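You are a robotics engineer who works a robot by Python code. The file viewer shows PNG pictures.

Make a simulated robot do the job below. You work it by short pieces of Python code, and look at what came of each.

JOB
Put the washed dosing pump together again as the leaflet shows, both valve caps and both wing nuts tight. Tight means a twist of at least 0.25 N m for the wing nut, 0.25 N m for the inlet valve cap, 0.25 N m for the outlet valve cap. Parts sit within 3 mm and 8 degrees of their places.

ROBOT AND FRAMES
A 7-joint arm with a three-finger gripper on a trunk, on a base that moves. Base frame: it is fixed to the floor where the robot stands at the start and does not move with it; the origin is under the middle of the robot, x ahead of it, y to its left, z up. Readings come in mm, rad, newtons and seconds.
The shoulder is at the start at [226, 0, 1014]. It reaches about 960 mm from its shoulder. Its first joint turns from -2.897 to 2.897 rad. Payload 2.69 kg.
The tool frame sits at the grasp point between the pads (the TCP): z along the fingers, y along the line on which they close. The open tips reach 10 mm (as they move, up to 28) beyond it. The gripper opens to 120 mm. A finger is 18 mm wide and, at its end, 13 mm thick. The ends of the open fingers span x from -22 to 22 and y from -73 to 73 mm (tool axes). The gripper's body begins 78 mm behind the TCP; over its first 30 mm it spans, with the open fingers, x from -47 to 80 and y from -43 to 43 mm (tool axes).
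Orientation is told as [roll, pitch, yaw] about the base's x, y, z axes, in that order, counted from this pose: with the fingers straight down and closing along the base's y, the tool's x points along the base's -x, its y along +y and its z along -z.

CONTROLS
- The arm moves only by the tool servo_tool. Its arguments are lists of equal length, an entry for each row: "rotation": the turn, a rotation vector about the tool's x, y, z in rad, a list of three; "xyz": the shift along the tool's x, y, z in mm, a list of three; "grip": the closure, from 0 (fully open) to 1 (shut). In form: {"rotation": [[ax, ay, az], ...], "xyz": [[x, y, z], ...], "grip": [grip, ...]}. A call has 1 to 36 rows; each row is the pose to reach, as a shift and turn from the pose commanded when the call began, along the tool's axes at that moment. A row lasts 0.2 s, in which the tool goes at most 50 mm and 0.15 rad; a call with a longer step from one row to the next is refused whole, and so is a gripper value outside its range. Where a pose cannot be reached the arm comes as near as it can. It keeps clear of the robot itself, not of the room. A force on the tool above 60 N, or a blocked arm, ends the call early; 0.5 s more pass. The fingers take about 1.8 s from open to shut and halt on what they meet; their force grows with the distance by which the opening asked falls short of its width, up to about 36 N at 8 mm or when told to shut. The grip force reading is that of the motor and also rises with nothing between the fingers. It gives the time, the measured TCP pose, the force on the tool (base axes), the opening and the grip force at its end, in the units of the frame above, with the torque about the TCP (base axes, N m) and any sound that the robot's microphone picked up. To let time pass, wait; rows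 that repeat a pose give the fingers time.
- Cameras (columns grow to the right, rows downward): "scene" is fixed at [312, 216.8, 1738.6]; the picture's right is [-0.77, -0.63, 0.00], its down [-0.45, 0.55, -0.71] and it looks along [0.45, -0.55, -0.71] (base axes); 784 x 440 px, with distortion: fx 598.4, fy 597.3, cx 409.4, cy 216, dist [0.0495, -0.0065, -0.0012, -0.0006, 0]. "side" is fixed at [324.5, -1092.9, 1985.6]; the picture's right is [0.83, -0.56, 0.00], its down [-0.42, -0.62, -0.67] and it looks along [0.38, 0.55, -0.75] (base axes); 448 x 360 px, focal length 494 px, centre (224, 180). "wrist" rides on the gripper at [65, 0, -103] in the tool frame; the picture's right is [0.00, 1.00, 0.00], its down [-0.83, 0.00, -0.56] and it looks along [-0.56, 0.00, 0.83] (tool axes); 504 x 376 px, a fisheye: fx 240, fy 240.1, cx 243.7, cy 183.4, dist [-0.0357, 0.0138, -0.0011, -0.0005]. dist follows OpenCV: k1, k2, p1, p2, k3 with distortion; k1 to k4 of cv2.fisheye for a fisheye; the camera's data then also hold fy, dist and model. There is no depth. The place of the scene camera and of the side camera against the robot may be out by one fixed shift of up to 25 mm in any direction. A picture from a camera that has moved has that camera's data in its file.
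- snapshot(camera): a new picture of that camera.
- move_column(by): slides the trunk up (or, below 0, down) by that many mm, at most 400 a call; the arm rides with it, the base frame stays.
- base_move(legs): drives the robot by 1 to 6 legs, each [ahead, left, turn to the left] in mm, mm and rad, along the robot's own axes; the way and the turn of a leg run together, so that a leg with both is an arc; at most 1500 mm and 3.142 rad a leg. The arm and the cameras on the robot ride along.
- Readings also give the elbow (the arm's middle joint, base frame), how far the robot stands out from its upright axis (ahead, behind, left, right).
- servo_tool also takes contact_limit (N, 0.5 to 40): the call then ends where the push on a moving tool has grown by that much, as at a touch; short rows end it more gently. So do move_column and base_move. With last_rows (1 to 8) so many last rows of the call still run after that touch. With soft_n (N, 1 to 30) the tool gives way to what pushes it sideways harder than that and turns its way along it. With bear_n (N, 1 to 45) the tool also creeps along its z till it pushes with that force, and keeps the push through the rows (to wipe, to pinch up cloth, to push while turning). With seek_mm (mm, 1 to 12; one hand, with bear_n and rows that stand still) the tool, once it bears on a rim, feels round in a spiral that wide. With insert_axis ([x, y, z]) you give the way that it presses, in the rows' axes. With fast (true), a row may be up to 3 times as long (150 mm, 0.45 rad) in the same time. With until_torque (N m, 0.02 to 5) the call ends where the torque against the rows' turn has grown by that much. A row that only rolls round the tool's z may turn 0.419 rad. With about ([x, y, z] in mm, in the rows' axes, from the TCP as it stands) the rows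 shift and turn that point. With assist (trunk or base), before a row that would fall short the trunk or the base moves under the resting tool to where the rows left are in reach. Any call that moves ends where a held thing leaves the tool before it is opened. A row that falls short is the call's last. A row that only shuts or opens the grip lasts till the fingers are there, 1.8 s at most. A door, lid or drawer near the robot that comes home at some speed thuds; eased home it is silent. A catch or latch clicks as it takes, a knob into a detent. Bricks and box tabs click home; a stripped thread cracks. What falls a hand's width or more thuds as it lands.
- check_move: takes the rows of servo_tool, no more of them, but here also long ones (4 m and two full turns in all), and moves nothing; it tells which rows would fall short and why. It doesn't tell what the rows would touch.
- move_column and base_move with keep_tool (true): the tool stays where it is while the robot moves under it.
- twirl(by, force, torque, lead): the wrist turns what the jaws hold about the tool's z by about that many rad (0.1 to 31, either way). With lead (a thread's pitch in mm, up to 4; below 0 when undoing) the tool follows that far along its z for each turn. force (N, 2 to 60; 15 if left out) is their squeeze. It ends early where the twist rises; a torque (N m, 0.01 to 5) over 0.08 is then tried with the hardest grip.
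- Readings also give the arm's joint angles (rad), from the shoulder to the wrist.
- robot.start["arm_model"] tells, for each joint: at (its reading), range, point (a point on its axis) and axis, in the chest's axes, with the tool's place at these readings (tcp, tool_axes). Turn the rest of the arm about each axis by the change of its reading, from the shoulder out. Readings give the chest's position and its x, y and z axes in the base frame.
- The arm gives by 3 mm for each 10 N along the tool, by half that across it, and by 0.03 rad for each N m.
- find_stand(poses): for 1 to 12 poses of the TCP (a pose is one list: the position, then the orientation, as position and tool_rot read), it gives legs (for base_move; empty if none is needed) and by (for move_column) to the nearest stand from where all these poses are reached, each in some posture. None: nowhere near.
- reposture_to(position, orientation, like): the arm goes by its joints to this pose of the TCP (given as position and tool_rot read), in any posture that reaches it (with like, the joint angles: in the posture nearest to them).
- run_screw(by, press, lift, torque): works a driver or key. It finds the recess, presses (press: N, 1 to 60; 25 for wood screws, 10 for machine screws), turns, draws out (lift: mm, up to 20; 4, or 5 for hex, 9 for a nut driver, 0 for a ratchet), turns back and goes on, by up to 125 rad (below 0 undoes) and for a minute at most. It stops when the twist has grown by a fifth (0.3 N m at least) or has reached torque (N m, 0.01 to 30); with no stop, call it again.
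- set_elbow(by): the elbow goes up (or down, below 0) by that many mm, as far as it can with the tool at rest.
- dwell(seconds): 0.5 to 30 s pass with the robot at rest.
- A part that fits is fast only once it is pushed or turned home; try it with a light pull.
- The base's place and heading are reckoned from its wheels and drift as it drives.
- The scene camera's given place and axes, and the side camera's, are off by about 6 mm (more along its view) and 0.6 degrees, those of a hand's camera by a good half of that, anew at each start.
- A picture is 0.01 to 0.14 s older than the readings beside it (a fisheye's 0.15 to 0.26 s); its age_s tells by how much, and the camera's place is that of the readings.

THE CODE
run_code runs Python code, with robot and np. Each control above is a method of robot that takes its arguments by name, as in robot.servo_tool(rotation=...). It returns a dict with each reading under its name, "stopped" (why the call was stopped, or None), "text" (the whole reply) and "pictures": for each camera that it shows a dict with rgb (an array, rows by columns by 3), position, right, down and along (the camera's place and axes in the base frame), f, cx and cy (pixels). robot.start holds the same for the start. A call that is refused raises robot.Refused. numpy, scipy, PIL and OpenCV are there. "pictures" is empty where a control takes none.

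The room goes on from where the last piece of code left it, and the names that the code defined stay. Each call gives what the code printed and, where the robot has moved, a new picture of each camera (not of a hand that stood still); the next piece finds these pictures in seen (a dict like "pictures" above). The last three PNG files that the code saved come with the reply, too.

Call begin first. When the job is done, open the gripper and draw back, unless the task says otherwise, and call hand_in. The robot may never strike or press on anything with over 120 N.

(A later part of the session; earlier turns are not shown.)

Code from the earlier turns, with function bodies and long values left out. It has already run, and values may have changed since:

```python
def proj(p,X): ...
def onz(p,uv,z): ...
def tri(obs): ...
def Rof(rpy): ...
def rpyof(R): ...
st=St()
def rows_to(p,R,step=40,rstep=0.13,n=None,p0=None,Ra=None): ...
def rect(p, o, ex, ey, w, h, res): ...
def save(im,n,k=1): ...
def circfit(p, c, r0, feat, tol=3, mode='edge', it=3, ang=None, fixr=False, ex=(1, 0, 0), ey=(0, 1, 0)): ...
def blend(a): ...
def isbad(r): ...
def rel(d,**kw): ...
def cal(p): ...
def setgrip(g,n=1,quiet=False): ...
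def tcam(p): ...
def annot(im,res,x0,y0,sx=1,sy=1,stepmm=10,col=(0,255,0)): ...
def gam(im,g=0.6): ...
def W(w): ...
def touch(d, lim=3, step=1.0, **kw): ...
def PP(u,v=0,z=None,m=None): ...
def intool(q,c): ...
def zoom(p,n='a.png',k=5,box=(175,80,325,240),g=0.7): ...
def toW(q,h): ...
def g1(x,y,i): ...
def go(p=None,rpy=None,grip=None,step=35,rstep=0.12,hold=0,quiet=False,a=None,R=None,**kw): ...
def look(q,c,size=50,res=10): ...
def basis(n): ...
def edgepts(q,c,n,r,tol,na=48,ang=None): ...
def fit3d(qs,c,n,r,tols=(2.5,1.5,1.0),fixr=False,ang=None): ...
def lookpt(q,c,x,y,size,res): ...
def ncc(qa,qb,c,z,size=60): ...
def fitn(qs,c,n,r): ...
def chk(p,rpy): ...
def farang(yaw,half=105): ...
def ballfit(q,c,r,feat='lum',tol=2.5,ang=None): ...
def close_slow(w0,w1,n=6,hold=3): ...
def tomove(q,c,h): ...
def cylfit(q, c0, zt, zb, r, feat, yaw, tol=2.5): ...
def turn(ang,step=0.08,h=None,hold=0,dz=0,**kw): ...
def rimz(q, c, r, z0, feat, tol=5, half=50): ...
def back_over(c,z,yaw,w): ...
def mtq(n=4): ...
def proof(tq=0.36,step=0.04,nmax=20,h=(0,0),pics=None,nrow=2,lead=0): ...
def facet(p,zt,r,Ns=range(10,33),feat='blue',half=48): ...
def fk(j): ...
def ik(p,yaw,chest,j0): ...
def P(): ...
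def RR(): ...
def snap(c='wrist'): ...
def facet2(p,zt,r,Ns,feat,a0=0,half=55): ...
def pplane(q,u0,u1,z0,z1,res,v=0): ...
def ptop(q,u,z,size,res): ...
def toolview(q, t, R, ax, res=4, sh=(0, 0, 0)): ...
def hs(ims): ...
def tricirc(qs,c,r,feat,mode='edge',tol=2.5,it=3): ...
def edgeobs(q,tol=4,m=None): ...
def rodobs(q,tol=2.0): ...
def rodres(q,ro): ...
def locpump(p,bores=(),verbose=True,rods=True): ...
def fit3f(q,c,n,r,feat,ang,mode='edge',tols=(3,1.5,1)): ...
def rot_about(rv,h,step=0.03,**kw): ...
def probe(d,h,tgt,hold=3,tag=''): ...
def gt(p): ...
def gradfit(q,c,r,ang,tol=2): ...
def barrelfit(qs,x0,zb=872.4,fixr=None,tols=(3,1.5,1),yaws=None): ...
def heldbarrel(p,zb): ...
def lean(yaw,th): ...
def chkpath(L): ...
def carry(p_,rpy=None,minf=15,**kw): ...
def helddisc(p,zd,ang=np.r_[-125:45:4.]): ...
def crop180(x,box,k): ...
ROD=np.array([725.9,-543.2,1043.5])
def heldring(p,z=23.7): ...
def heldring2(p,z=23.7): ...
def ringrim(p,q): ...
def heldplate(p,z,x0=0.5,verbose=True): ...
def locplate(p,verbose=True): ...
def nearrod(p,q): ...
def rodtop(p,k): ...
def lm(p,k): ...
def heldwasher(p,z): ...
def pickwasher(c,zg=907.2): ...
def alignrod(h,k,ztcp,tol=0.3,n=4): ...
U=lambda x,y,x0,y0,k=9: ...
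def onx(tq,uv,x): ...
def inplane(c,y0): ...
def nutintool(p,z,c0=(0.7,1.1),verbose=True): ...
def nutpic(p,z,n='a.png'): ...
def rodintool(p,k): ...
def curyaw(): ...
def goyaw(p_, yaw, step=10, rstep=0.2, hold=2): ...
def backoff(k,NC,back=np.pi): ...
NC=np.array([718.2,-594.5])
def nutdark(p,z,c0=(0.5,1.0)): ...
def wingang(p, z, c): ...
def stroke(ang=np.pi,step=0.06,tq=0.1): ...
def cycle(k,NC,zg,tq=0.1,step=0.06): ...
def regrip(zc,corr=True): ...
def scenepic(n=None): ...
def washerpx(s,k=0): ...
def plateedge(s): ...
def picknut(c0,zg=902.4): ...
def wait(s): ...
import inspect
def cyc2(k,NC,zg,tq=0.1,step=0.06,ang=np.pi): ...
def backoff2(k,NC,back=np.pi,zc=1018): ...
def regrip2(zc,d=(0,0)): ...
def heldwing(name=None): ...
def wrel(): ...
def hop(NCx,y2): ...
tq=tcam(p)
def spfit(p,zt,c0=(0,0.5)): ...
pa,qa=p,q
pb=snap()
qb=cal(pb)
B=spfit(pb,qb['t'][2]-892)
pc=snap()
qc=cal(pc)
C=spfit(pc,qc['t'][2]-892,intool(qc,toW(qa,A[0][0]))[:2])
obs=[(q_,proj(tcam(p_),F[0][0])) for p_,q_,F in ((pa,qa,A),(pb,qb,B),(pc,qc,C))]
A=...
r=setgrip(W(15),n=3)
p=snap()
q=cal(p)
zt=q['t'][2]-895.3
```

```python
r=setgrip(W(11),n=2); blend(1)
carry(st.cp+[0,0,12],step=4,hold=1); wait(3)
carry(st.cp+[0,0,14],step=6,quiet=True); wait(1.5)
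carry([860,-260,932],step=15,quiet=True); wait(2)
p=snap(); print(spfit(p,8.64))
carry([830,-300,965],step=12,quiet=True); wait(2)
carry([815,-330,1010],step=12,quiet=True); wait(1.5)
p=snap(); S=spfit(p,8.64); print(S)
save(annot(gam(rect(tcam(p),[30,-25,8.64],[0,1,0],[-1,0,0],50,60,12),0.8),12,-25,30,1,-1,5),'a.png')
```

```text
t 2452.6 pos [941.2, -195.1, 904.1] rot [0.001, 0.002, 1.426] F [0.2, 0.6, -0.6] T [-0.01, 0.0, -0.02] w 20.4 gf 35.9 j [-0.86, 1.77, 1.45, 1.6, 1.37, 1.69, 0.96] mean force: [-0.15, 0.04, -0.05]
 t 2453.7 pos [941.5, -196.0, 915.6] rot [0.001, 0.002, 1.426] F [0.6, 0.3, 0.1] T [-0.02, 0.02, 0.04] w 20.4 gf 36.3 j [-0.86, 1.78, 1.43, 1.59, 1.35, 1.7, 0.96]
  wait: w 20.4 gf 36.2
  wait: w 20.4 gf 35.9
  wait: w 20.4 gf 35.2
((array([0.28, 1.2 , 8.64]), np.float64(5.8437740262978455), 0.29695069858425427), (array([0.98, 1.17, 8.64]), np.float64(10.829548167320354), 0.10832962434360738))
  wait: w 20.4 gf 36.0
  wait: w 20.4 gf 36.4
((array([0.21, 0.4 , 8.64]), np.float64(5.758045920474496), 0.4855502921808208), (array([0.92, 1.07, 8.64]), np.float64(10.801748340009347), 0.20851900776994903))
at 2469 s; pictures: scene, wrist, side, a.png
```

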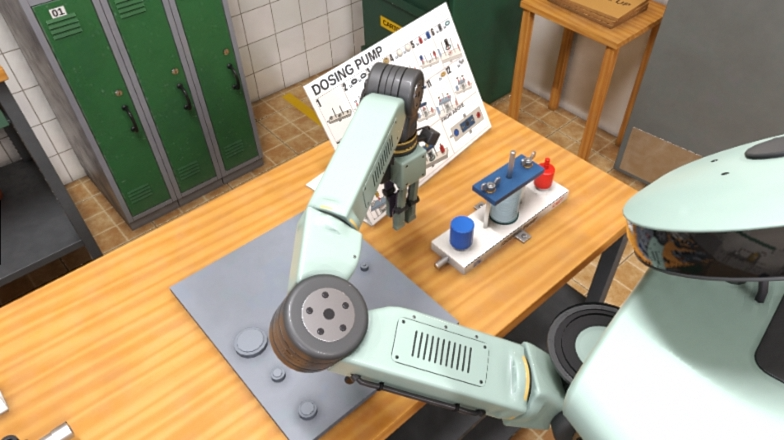

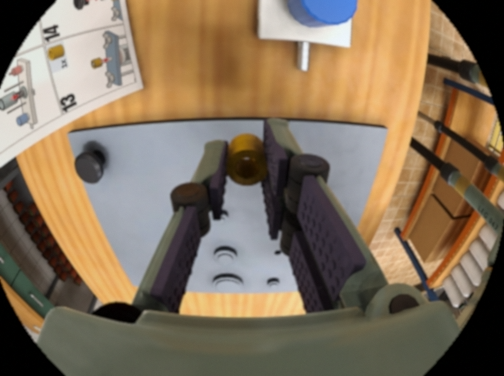

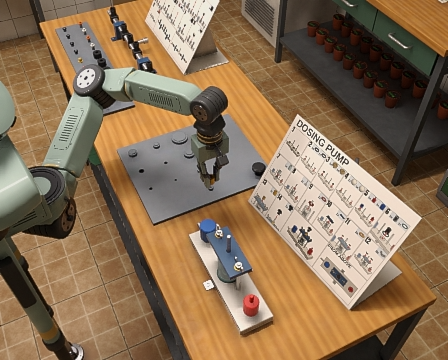

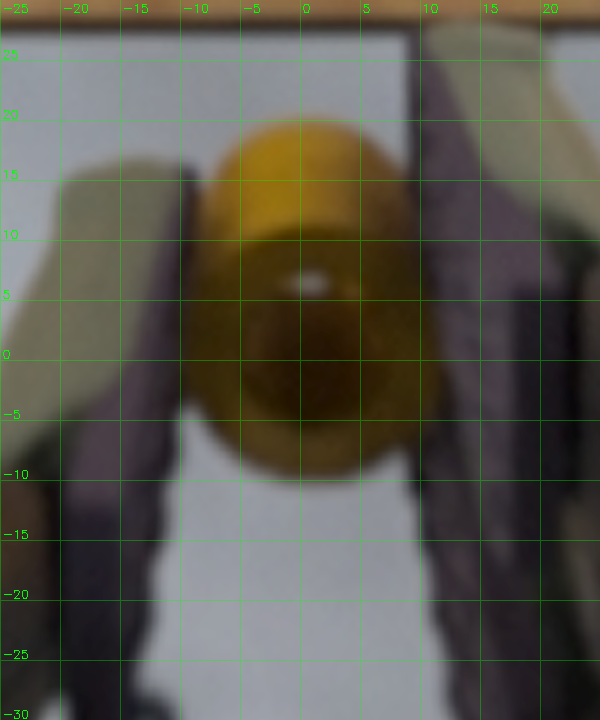

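```python
hS=np.array([0.4,1.1,31.6])
carry([815,-390,1050],step=15,quiet=True); wait(1)
carry(PP(-30,75,1087),step=15,quiet=True)
R0=Rof([0,0,1.425])
tgt=np.r_[ROD[:2],1086]-R0@np.array([hS[0]+22,hS[1],0])
carry(tgt,[0,0,1.425],step=12,hold=3)
p=snap(); q=cal(p); tq=tcam(p); c=intool(q,ROD); print(c,q['t'],lm(p,0))
save(annot(gam(rect(tq,[50,-25,c[2]],[0,1,0],[-1,0,0],50,60,12),0.8),12,-25,50,1,-1,5),'a.png')
```

```text
wait: w 20.4 gf 35.8
 t 2477.5 pos [729.4, -521.1, 1084.9] rot [0.002, 0.001, 2.856] F [0.7, 0.8, 0.2] T [-0.01, -0.02, 0.01] w 20.4 gf 35.5 j [-0.23, 2.08, 1.19, 1.66, 1.01, 1.85, -1.32] mean force: [-0.16, 0.34, 0.05]
[-4.49 -2.98 41.09] [ 731.19 -544.02 1084.59] (array([-3.42, -1.44, 41.09]), np.float64(9.25193601605002))
at 2477 s; pictures: scene, wrist, side, a.png
```

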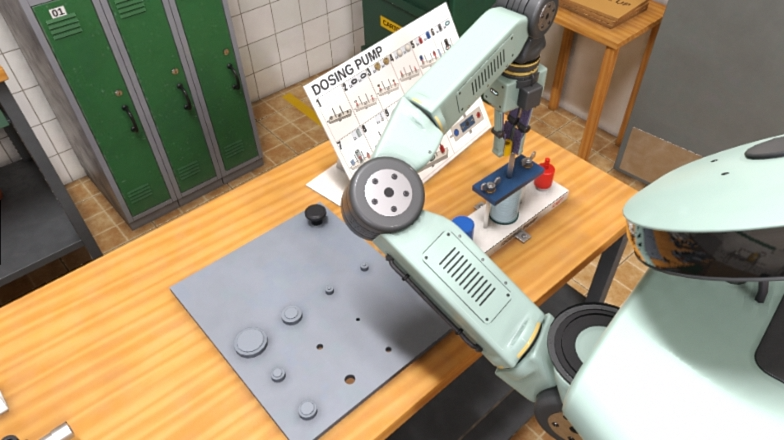

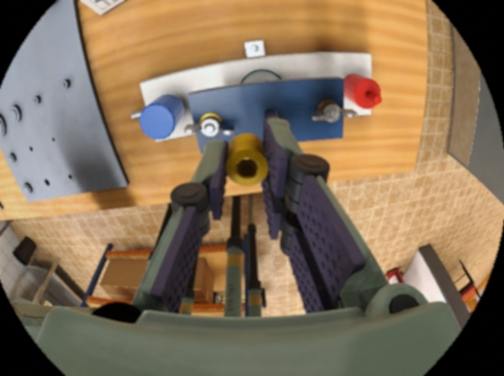

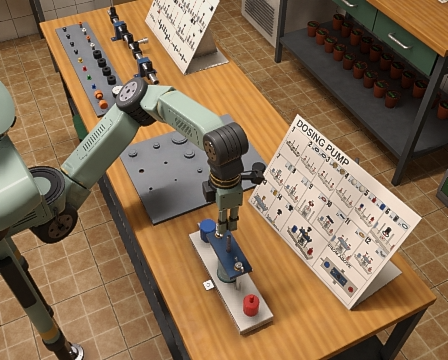

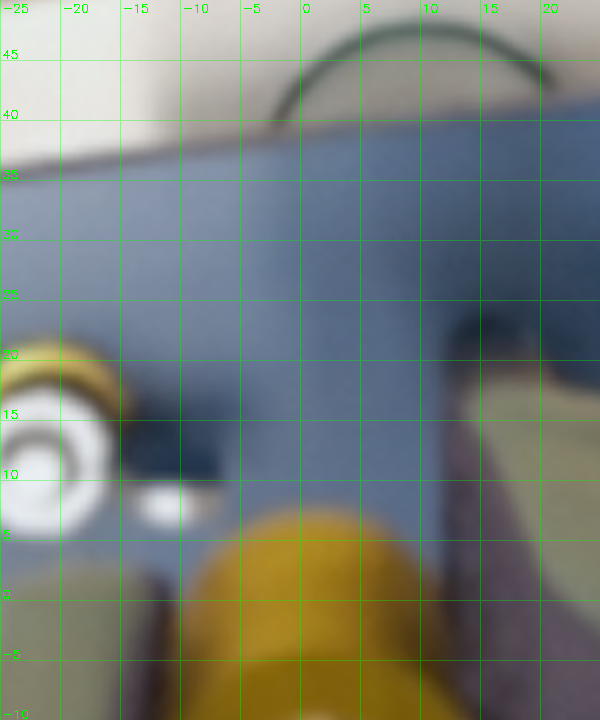

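```python
print(R0)
names=set()
for k,v in list(globals().items()):
    if inspect.isfunction(v) and v.__module__==Rof.__module__ : names|=set(v.__code__.co_names)
print([n for n in ('R0','A','B','C','S','T','F','L','s','d','w','a','c','p','q','r','y','i','k','log','obs','tgt','zt','zz','tq','w1','w2','t1','y0','y2','tz','yy','re','names','f','v','pa','pb','pc','qa','qb','qc','hS') if n in names])
```

```text
[[-0.15 -0.99  0.  ]
 [-0.99  0.15  0.  ]
 [ 0.    0.   -1.  ]]
['R0', 'T', 'q', 'log']
at 2477 s; pictures: none, as the robot has not moved
```

```python
R0=np.diag([-1.,1.,-1.])
import dis
G=set()
def gl(co):
    for ins in dis.get_instructions(co):
        if ins.opname in ('LOAD_GLOBAL','LOAD_NAME'): G.add(ins.argval)
    for cc in co.co_consts:
        if inspect.iscode(cc): gl(cc)
for k_,v_ in list(globals().items()):
    if inspect.isfunction(v_) and v_.__code__.co_filename.startswith('code'): gl(v_.__code__)
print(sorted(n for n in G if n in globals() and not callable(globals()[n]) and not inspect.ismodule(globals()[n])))
blend(1); print(P(),rpyof(RR()),rpyof(st.cR),curyaw())
RP=Rof([0,0,1.425])
tgt=np.r_[ROD[:2],1087]-RP@np.array([hS[0]+22,hS[1],0]); print(tgt)
carry(tgt,[0,0,1.425],step=12,hold=3)
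p=snap(); q=cal(p); tq=tcam(p); c=intool(q,ROD); print(c,q['t'],lm(p,0))
save(annot(gam(rect(tq,[50,-25,c[2]],[0,1,0],[-1,0,0],50,60,12),0.8),12,-25,50,1,-1,5),'a.png')
```

```text
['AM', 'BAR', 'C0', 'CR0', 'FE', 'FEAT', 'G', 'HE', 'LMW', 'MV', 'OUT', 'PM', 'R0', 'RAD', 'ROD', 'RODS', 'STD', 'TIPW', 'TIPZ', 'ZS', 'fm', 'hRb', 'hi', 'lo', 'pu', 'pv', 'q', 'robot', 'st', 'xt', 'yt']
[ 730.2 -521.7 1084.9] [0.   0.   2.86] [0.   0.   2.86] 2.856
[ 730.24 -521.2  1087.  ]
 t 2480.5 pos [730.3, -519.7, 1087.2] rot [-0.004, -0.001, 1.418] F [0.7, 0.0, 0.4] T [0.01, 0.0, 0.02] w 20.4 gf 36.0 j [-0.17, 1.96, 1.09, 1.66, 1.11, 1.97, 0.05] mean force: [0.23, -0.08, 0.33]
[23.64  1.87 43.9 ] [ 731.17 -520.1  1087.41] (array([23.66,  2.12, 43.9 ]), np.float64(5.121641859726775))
at 2481 s; pictures: scene, wrist, side, a.png
```

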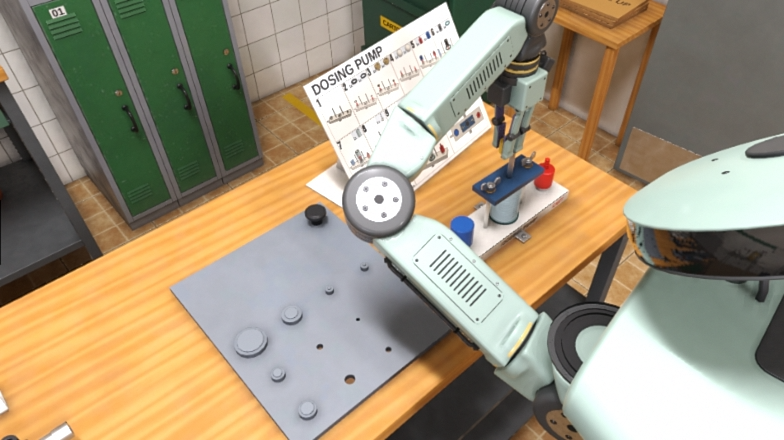

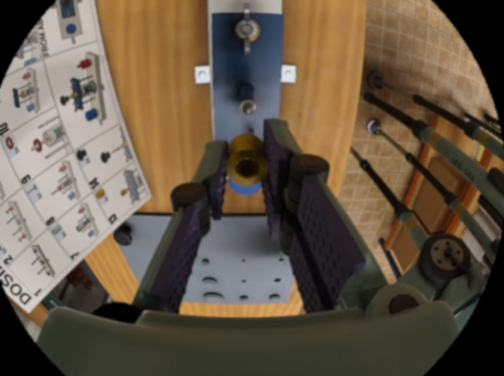

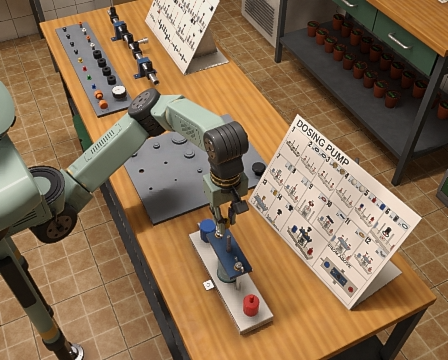

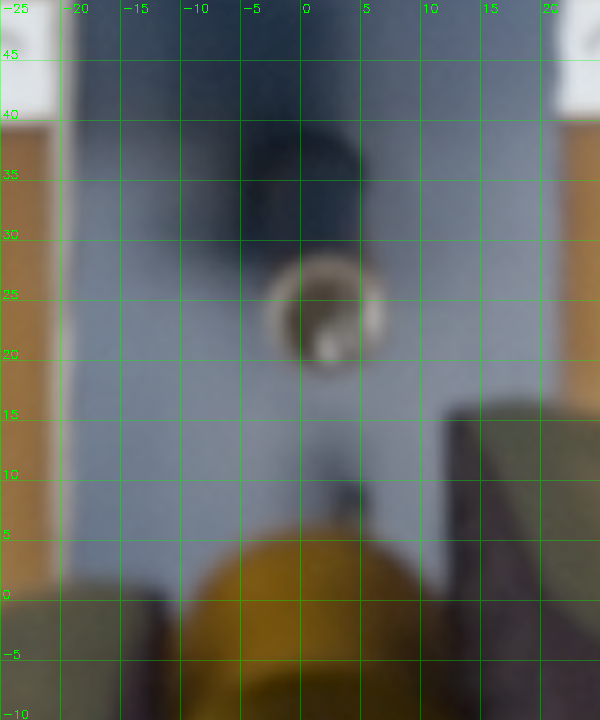

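```python
def lmnut(p):
    q_=cal(p); c_=intool(q_,np.r_[NC,986.3]); a_=circfit(tcam(p),c_,10.0,'yel',tol=2.5,ang=np.r_[np.arange(40,141,5),np.arange(220,321,5)]); return a_
n0=lmnut(p); rod0=lm(p,0)[0]; print(n0)
carry(st.cp+RR()@np.array([rod0[0]-hS[0],rod0[1]-hS[1],0]),step=6,hold=3,a=0)
p=snap(); n1=lmnut(p); print(n1); print('rod now',(rod0+n1[0]-n0[0]).round(2))
save(annot(gam(rect(tcam(p),[70,-25,n1[0][2]],[0,1,0],[-1,0,0],50,70,10),0.8),10,-25,70,1,-1,5),'a.png')
```

```text
(array([ 75.5 ,   2.21, 101.09]), np.float64(10.464860892846769), 0.09419854200527578)
 t 2482.0 pos [725.1, -542.9, 1087.2] rot [-0.004, -0.001, 1.418] F [-0.2, 0.7, -0.1] T [0.01, -0.01, -0.01] w 20.4 gf 36.0 j [-0.11, 1.97, 1.12, 1.61, 1.12, 1.96, 0.04] mean force: [0.11, -0.01, -0.24]
(array([ 52.28,   1.17, 101.13]), np.float64(10.60189017440483), 0.09047540008659105)
rod now [ 0.43  1.08 43.94]
at 2482 s; pictures: scene, wrist, side, a.png
```

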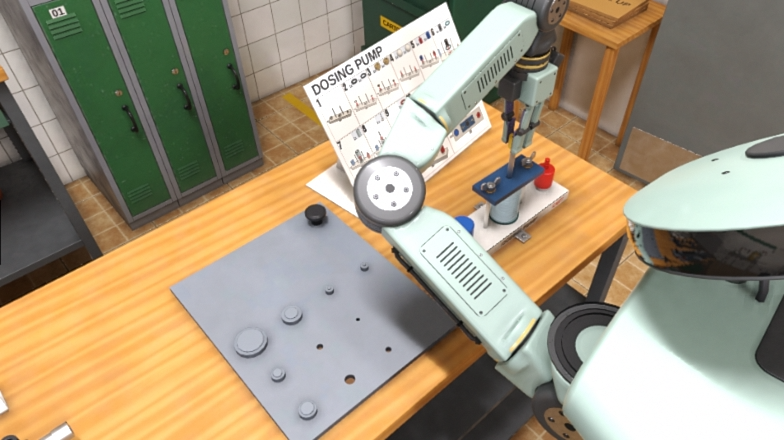

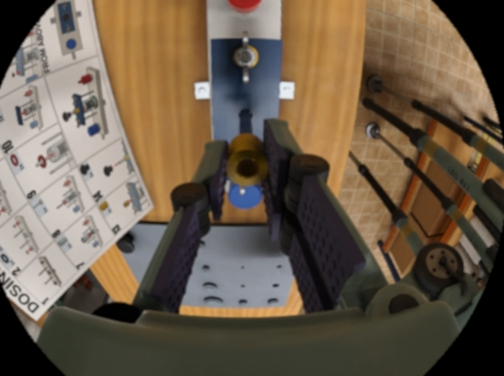

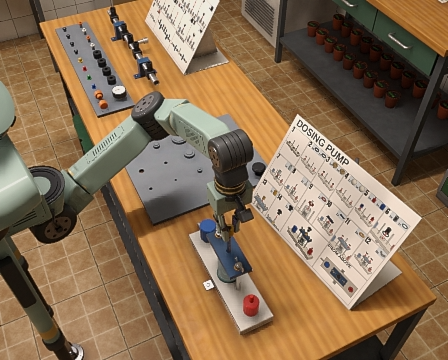

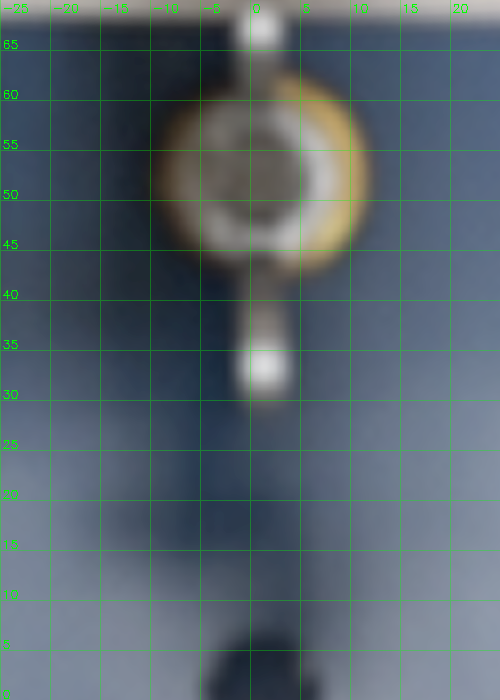

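```python
r=touch([0,0,-22],lim=2.5,step=1.0,hold=2); print(r['stopped'])
p=snap(); q=cal(p); print(q['t'],lmnut(p))
save(annot(gam(rect(tcam(p),[30,-25,8.64],[0,1,0],[-1,0,0],50,60,12),0.7),12,-25,30,1,-1,5),'a.png'); s=scenepic('c.png')
```

```text
t 2487.2 pos [725.9, -543.0, 1066.2] rot [-0.004, -0.001, 1.418] F [-0.1, 0.4, 0.5] T [-0.01, 0.0, 0.05] w 20.4 gf 36.1 j [-0.12, 1.94, 1.14, 1.66, 1.13, 1.93, 0.03] mean force: [-0.41, -0.06, 0.29]
None
[ 727.   -543.64 1066.49] (array([51.82,  1.54, 80.13]), np.float64(10.529688559469294), 0.09210373192099741)
at 2487 s; pictures: scene, wrist, side, a.png, c.png
```

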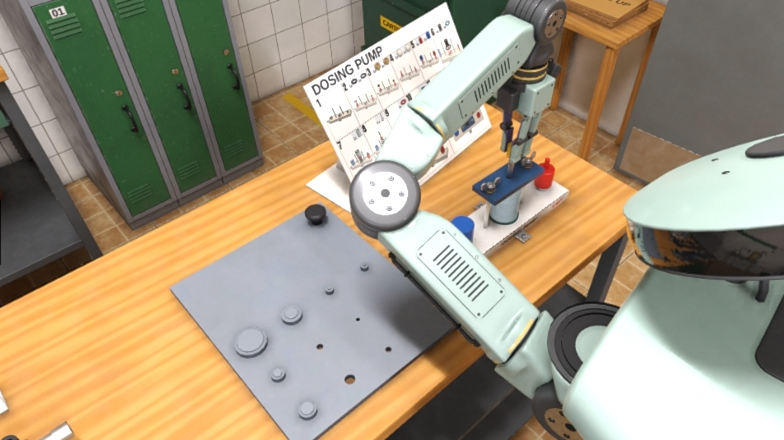

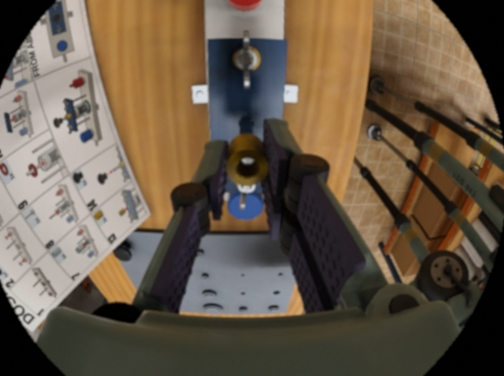

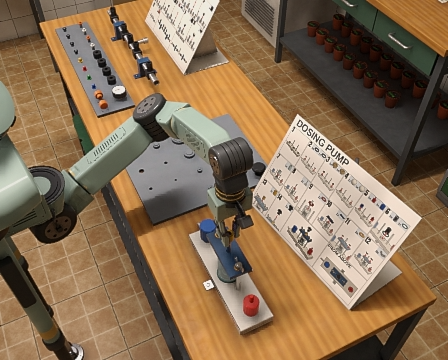

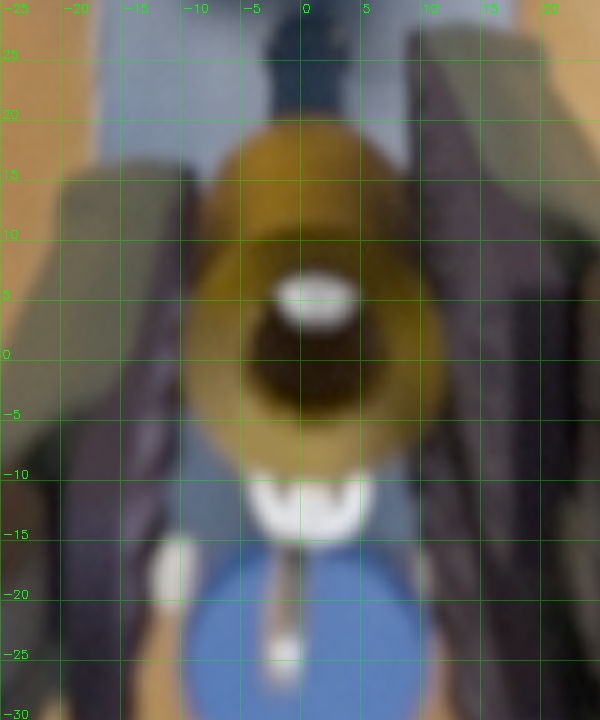

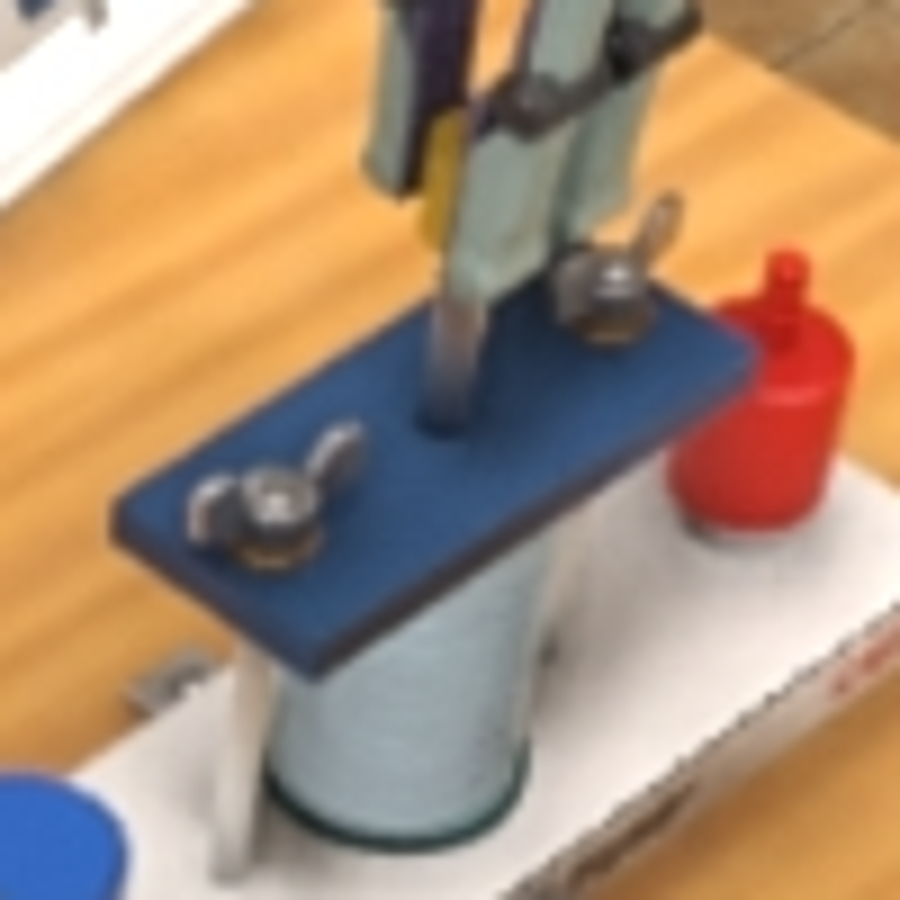

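```python
r=touch([0,0,-44],lim=4,step=2.5,hold=2); print(r['stopped'])
if not isbad(r):
    r=touch([0,0,-10],lim=3,step=0.7,hold=2); print(r['stopped'])
p=snap(); q=cal(p); print(q['t'],lmnut(p)); s=scenepic('c.png')
```

```text
t 2491.4 pos [725.7, -543.2, 1022.7] rot [-0.004, -0.001, 1.418] F [-0.2, 0.4, -1.1] T [-0.01, 0.05, 0.0] w 20.4 gf 35.6 j [-0.15, 1.89, 1.19, 1.75, 1.18, 1.87, 0.0] mean force: [-0.05, -0.12, 0.07]
None
 t 2494.6 pos [725.5, -543.8, 1015.8] rot [-0.004, -0.001, 1.418] F [0.6, 0.0, -0.6] T [-0.02, -0.05, -0.01] w 20.4 gf 35.6 j [-0.15, 1.88, 1.2, 1.76, 1.19, 1.86, 0.0] stopped in row 13: the force on the tool changed by as much as was asked; the commanded pose now lies on the row's line, as far along as the tool got
stopped in row 13: the force on the tool changed by as much as was asked; the commanded pose now lies on the row's line, as far along as the tool got
[ 726.53 -544.1  1015.48] (array([51.63,  1.48, 29.13]), np.float64(10.430770972125826), 0.005282061206586697)
at 2495 s; pictures: scene, wrist, side, c.png
```

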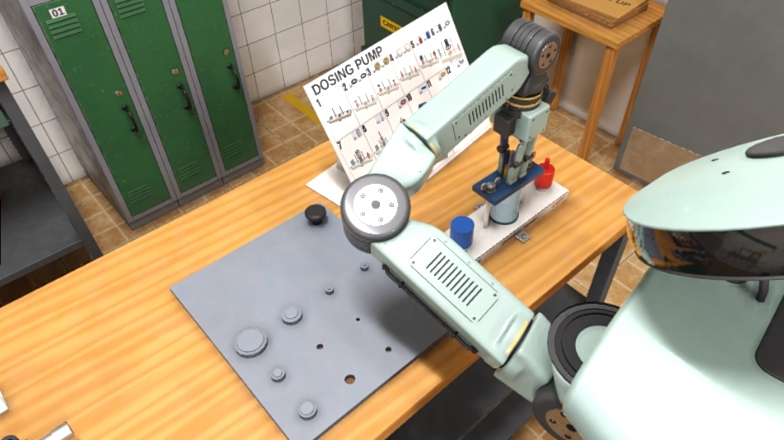

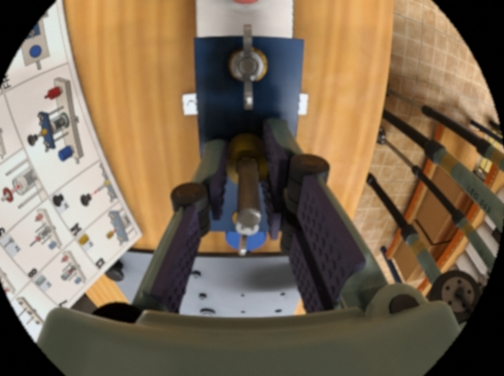

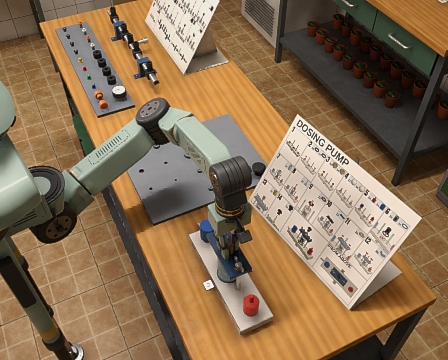

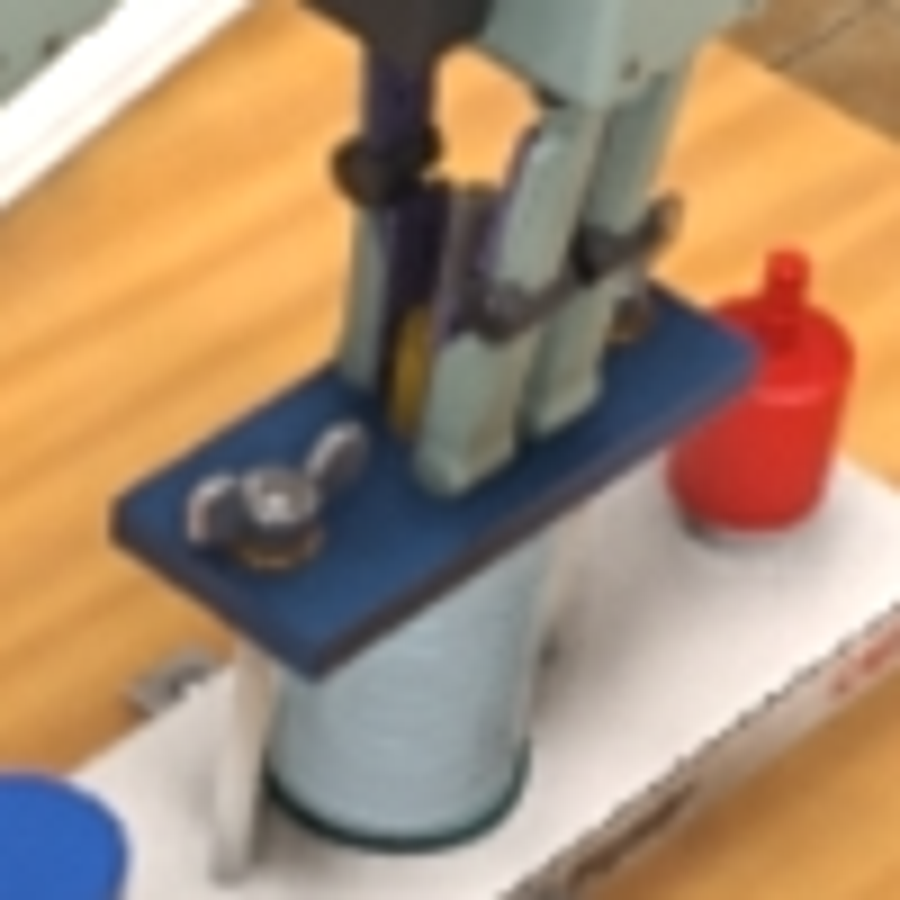

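```python
setgrip(W(32),n=3,quiet=True); blend(1)
r=rel([0,0,1090-P()[2]],step=8,hold=2,contact_limit=5); assert not isbad(r)
r=go(PP(-20,80,1085),step=20,quiet=True); assert not isbad(r)
s=scenepic('c.png')
r=go([830,-400,1040],step=25,quiet=True); assert not isbad(r)
setgrip(W(62),quiet=True)
r=go([900,-320,1000],[0,0,1.425],step=25,hold=3); assert not isbad(r)
p=snap(); save(p['rgb'],'a.png',2)
```

```text
t 2499.2 pos [726.5, -541.6, 1091.8] rot [-0.002, -0.001, 1.418] F [0.2, -0.2, 0.0] T [0.01, -0.01, -0.01] w 32.2 gf 0.1 j [-0.11, 1.99, 1.13, 1.6, 1.11, 1.96, 0.05] mean force: [-0.07, 0.36, -0.27]
 t 2504.7 pos [898.9, -320.9, 999.3] rot [0.007, -0.004, 1.428] F [0.3, 0.3, 0.3] T [0.02, 0.0, -0.02] w 62.4 gf 0.2 j [-0.65, 1.88, 1.3, 1.6, 1.24, 1.82, 0.68] mean force: [-0.06, 0.44, 0.05]
at 2505 s; pictures: scene, wrist, side, c.png, a.png
```

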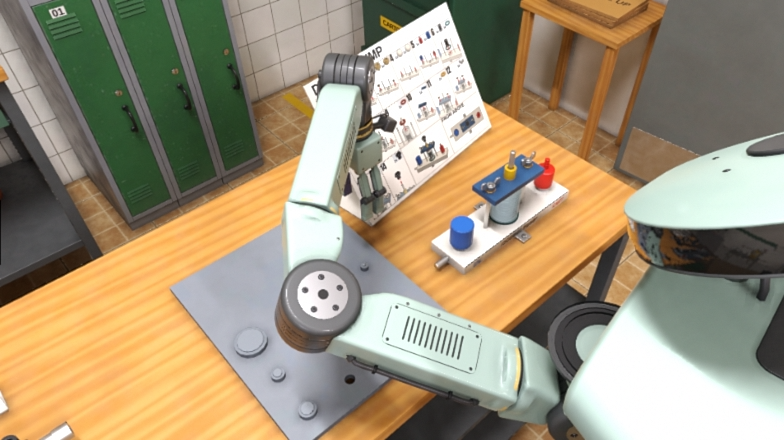

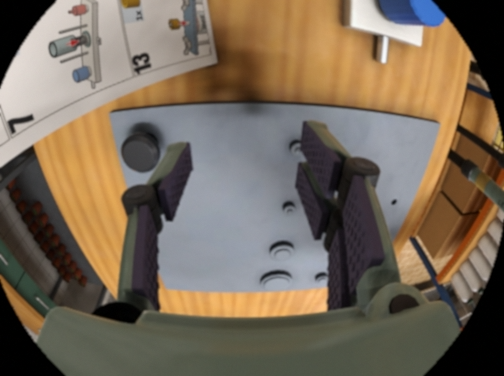

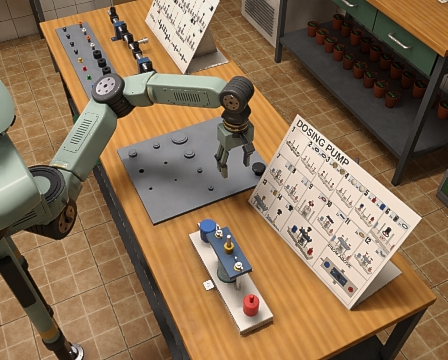

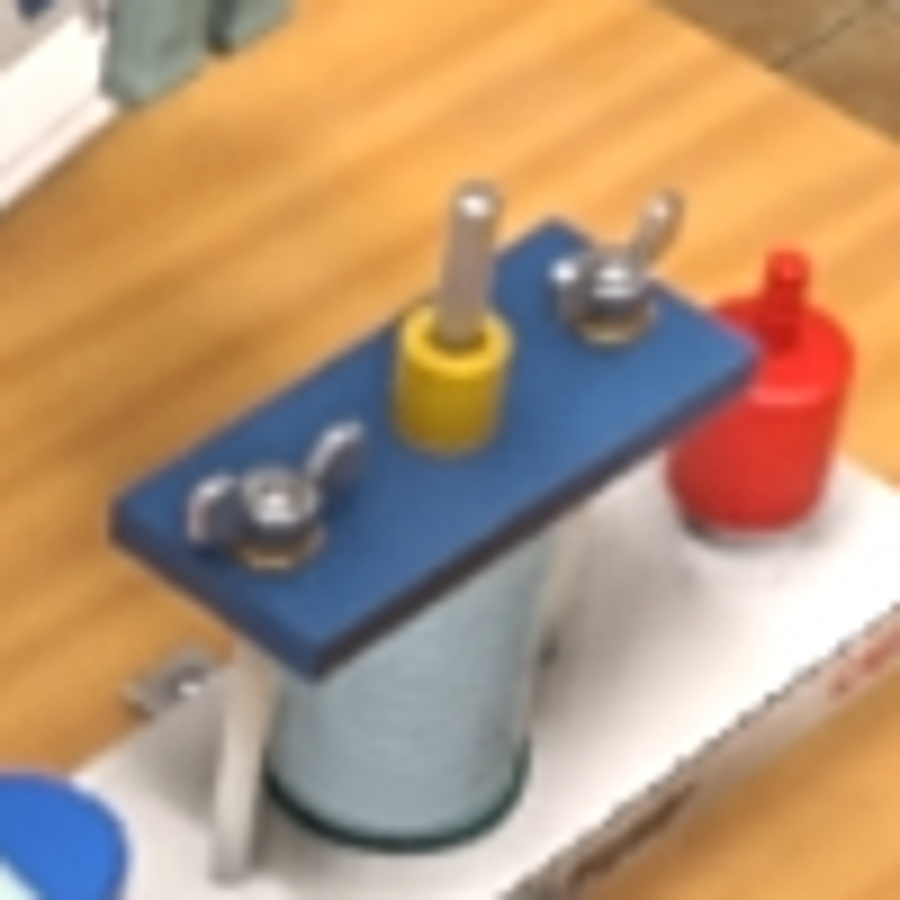

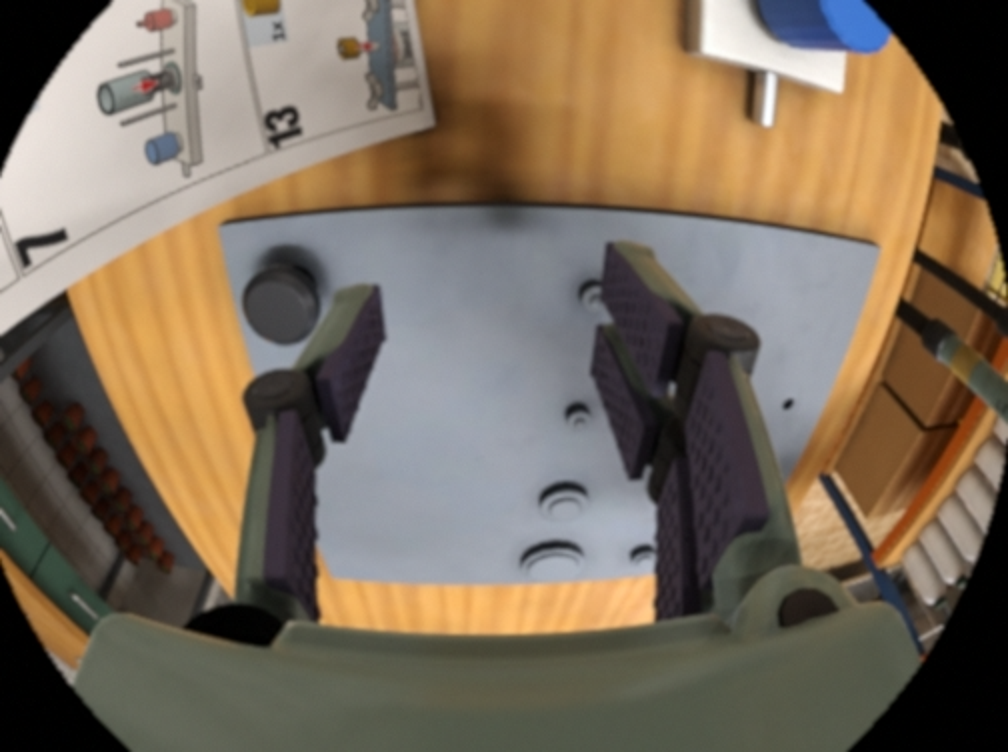

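```python
q=cal(p); sc=snap('scene'); sd=snap('side')
print('top corner',tri([(sc,(303.5,82)),(sd,(299,114))]))
print('bottom corner',tri([(sc,(373,223)),(sd,(248,200)),(q,(217.5,62.5))]))
print('rear corner',tri([(sc,(306,185)),(sd,(310,160))]))
print('knob',tri([(sc,(315.5,211)),(q,(140,152))]))
```

```text
top corner (array([1046.21, -385.37, 1144.74]), [3.8, 2.6])
bottom corner (array([ 903.57, -377.36,  883.2 ]), [4.3, 3.2, 16.2])
rear corner (array([1107.52, -379.66,  896.68]), [11.4, 7.9])
knob (array([ 988.91, -313.82,  920.86]), [2.1, 4.5])
at 2505 s; pictures: none, as the robot has not moved
```

```python
setgrip(W(56),quiet=True)
r=go([930,-250,1000],[0,0,0.0],step=20,hold=1,quiet=True); assert not isbad(r)
chk=robot.check_move(**dict(zip(('rotation','xyz'),rows_to(np.array([1005,-304.5,915.]),Rof([0,0,0.]),35,0.12,p0=st.cp,Ra=st.cR))),grip=[st.grip]*len(rows_to(np.array([1005,-304.5,915.]),Rof([0,0,0.]),35,0.12,p0=st.cp,Ra=st.cR)[0])); print(chk['text'][:300])
r=go([1005,-285,975],step=15,hold=3,contact_limit=5); assert not isbad(r)
pa=snap(); qa=cal(pa); save(pa['rgb'],'a.png',2)
print(intool(qa,[1005,-304.5,906]))
```

```text
every row is in reach
 t 2512.5 pos [1004.8, -284.1, 973.6] rot [0.0, 0.004, 0.001] F [0.4, -1.1, 0.1] T [0.0, 0.04, 0.01] w 56.4 gf 0.0 j [-0.52, 1.86, 1.44, 1.2, 1.35, 1.79, 2.42] mean force: [0.17, 0.02, 0.3]
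[  0.34 -20.56  67.75]
at 2513 s; pictures: scene, wrist, side, a.png
```

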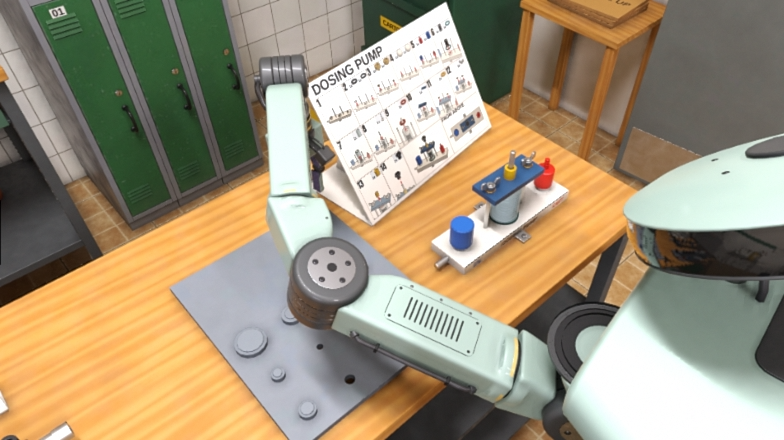

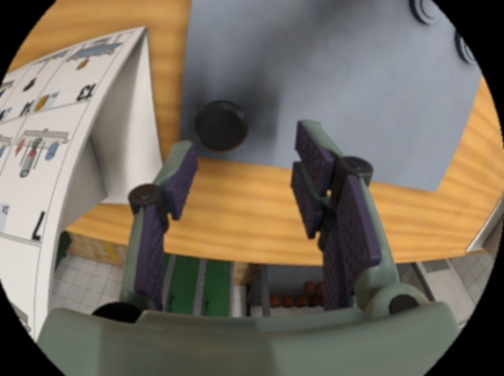

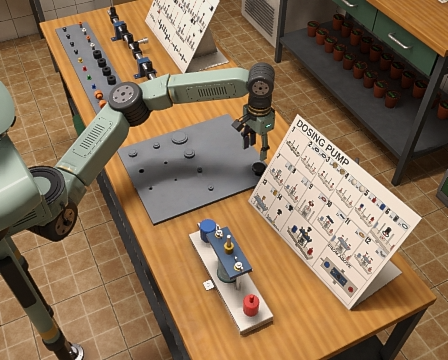

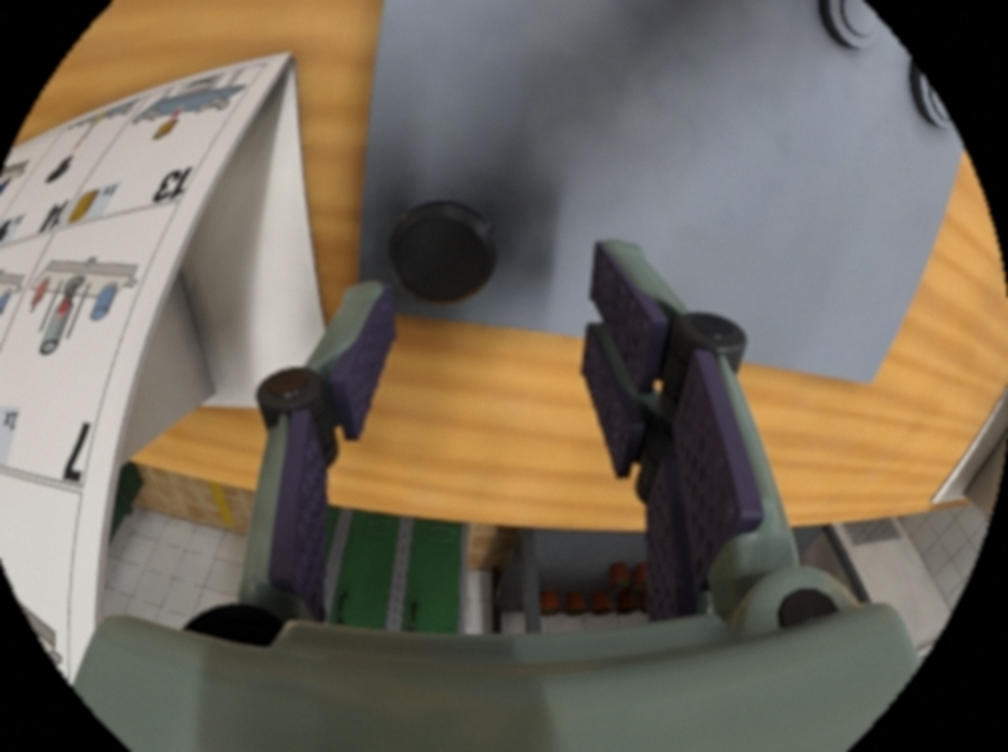

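```python
print(onz(qa,np.array([[145,27],[162,165.]]),871))
r=go([985,-275,955],step=10,hold=3,contact_limit=5); assert not isbad(r)
pb=snap(); qb=cal(pb); save(pb['rgb'],'a.png',2)
ims=[]
for p_,q_ in ((pa,qa),(pb,qb)):
    ims.append(annot(gam(rect(q_,[965,-345,906],[0,1,0],[1,0,0],80,80,7),0.5),7,-345,965,1,1,10))
save(np.hstack(ims),'b.png')
```

```text
[[ 919.33 -367.08  871.  ]
 [1054.73 -366.09  871.  ]]
 t 2514.5 pos [984.2, -273.9, 955.0] rot [0.0, 0.004, 0.001] F [0.7, 0.1, -0.3] T [-0.02, -0.01, 0.0] w 56.4 gf 0.1 j [-0.6, 1.83, 1.43, 1.34, 1.34, 1.76, 2.37] mean force: [-0.14, 0.1, -0.14]
at 2515 s; pictures: scene, wrist, side, a.png, b.png
```

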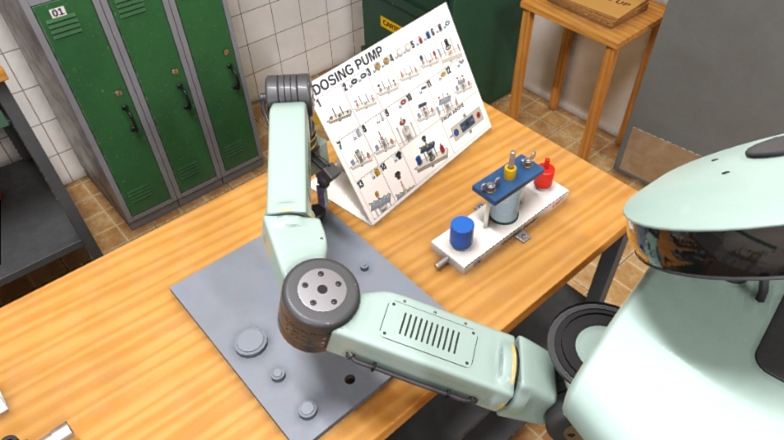

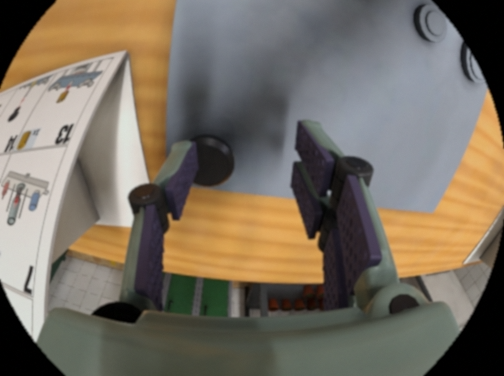

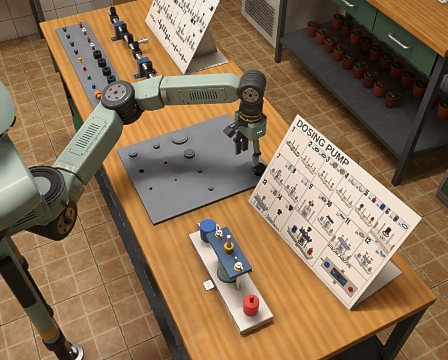

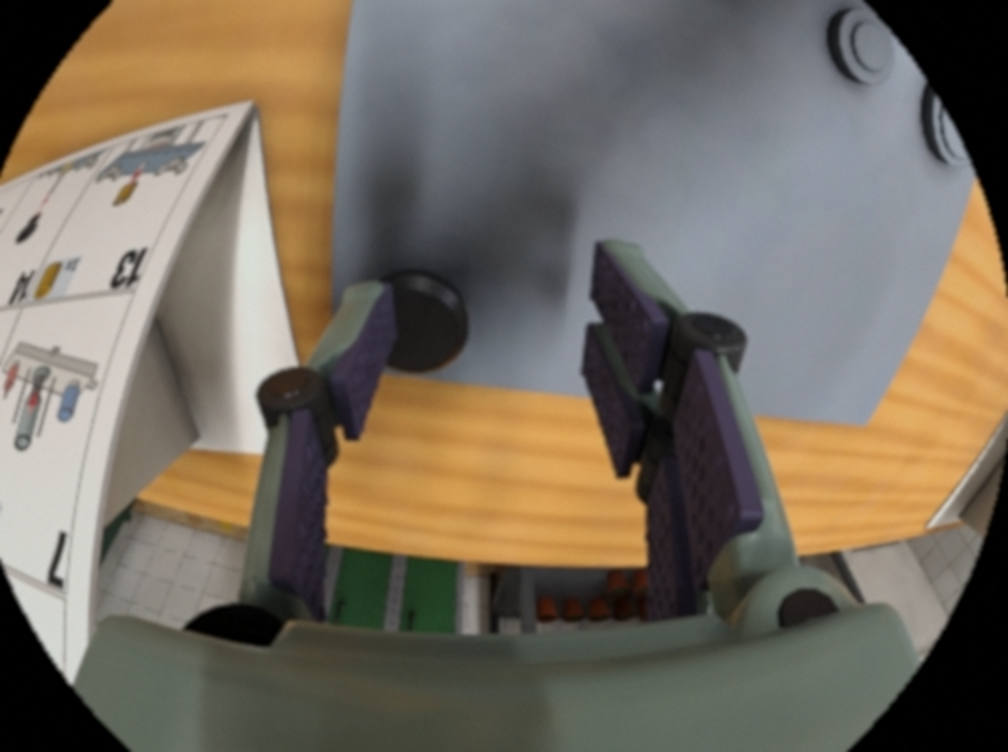

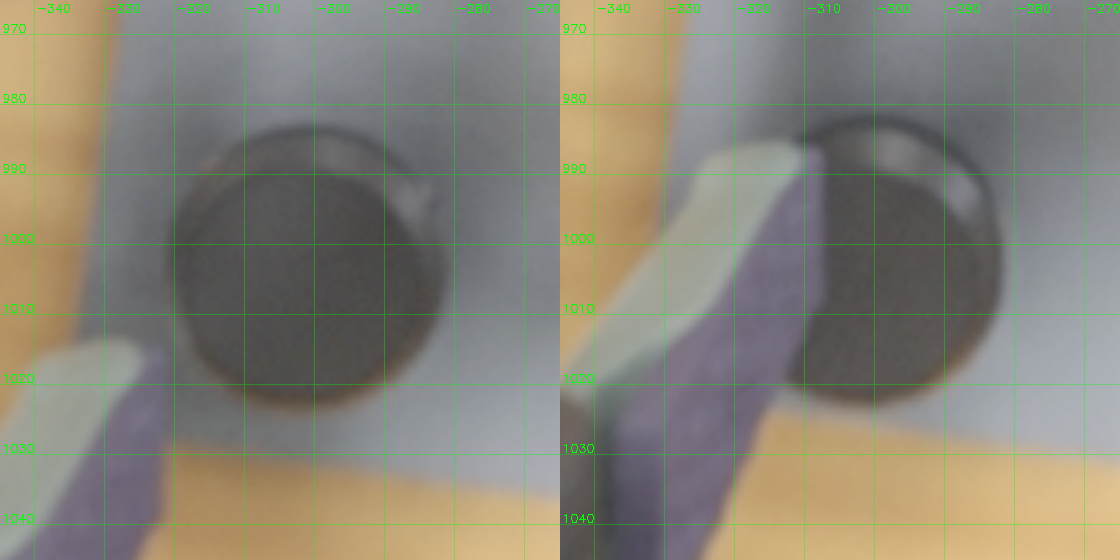

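```python
RK=Rof([0,0,0.0])
r=go(np.array([1005.5,-301.7,955])-RK@np.array([0.3,1.1,0]),step=6,hold=3,contact_limit=4,a=0); assert not isbad(r)
setgrip(W(51),n=2,quiet=True)
r=touch([0,0,-14],lim=3,step=4,hold=2); assert not isbad(r)
def knobpic(p,zs,n='b.png'):
    tq=tcam(p); save(np.hstack([annot(gam(rect(tq,[35,-30,z_],[0,1,0],[-1,0,0],60,65,9),0.45),9,-30,35,1,-1,5) for z_ in zs]),n)
p=snap(); q=cal(p); zt=q['t'][2]-905; knobpic(p,(zt,zt+13)); print(q['t'],zt)
```

```text
t 2516.7 pos [1006.5, -303.0, 955.6] rot [0.0, 0.004, 0.001] F [0.0, -0.3, 0.2] T [-0.02, 0.0, -0.02] w 56.4 gf 0.2 j [-0.49, 1.83, 1.46, 1.21, 1.36, 1.77, 2.39] mean force: [-0.1, -0.64, -0.16]
 t 2518.9 pos [1004.7, -300.4, 941.9] rot [0.0, 0.004, 0.001] F [0.3, -0.6, -0.1] T [0.01, -0.02, -0.04] w 51.3 gf 0.1 j [-0.5, 1.82, 1.47, 1.23, 1.37, 1.75, 2.38] mean force: [-0.3, -0.3, -0.24]
[1005.56 -301.13  942.13] 37.133064809959706
at 2519 s; pictures: scene, wrist, side, b.png
```

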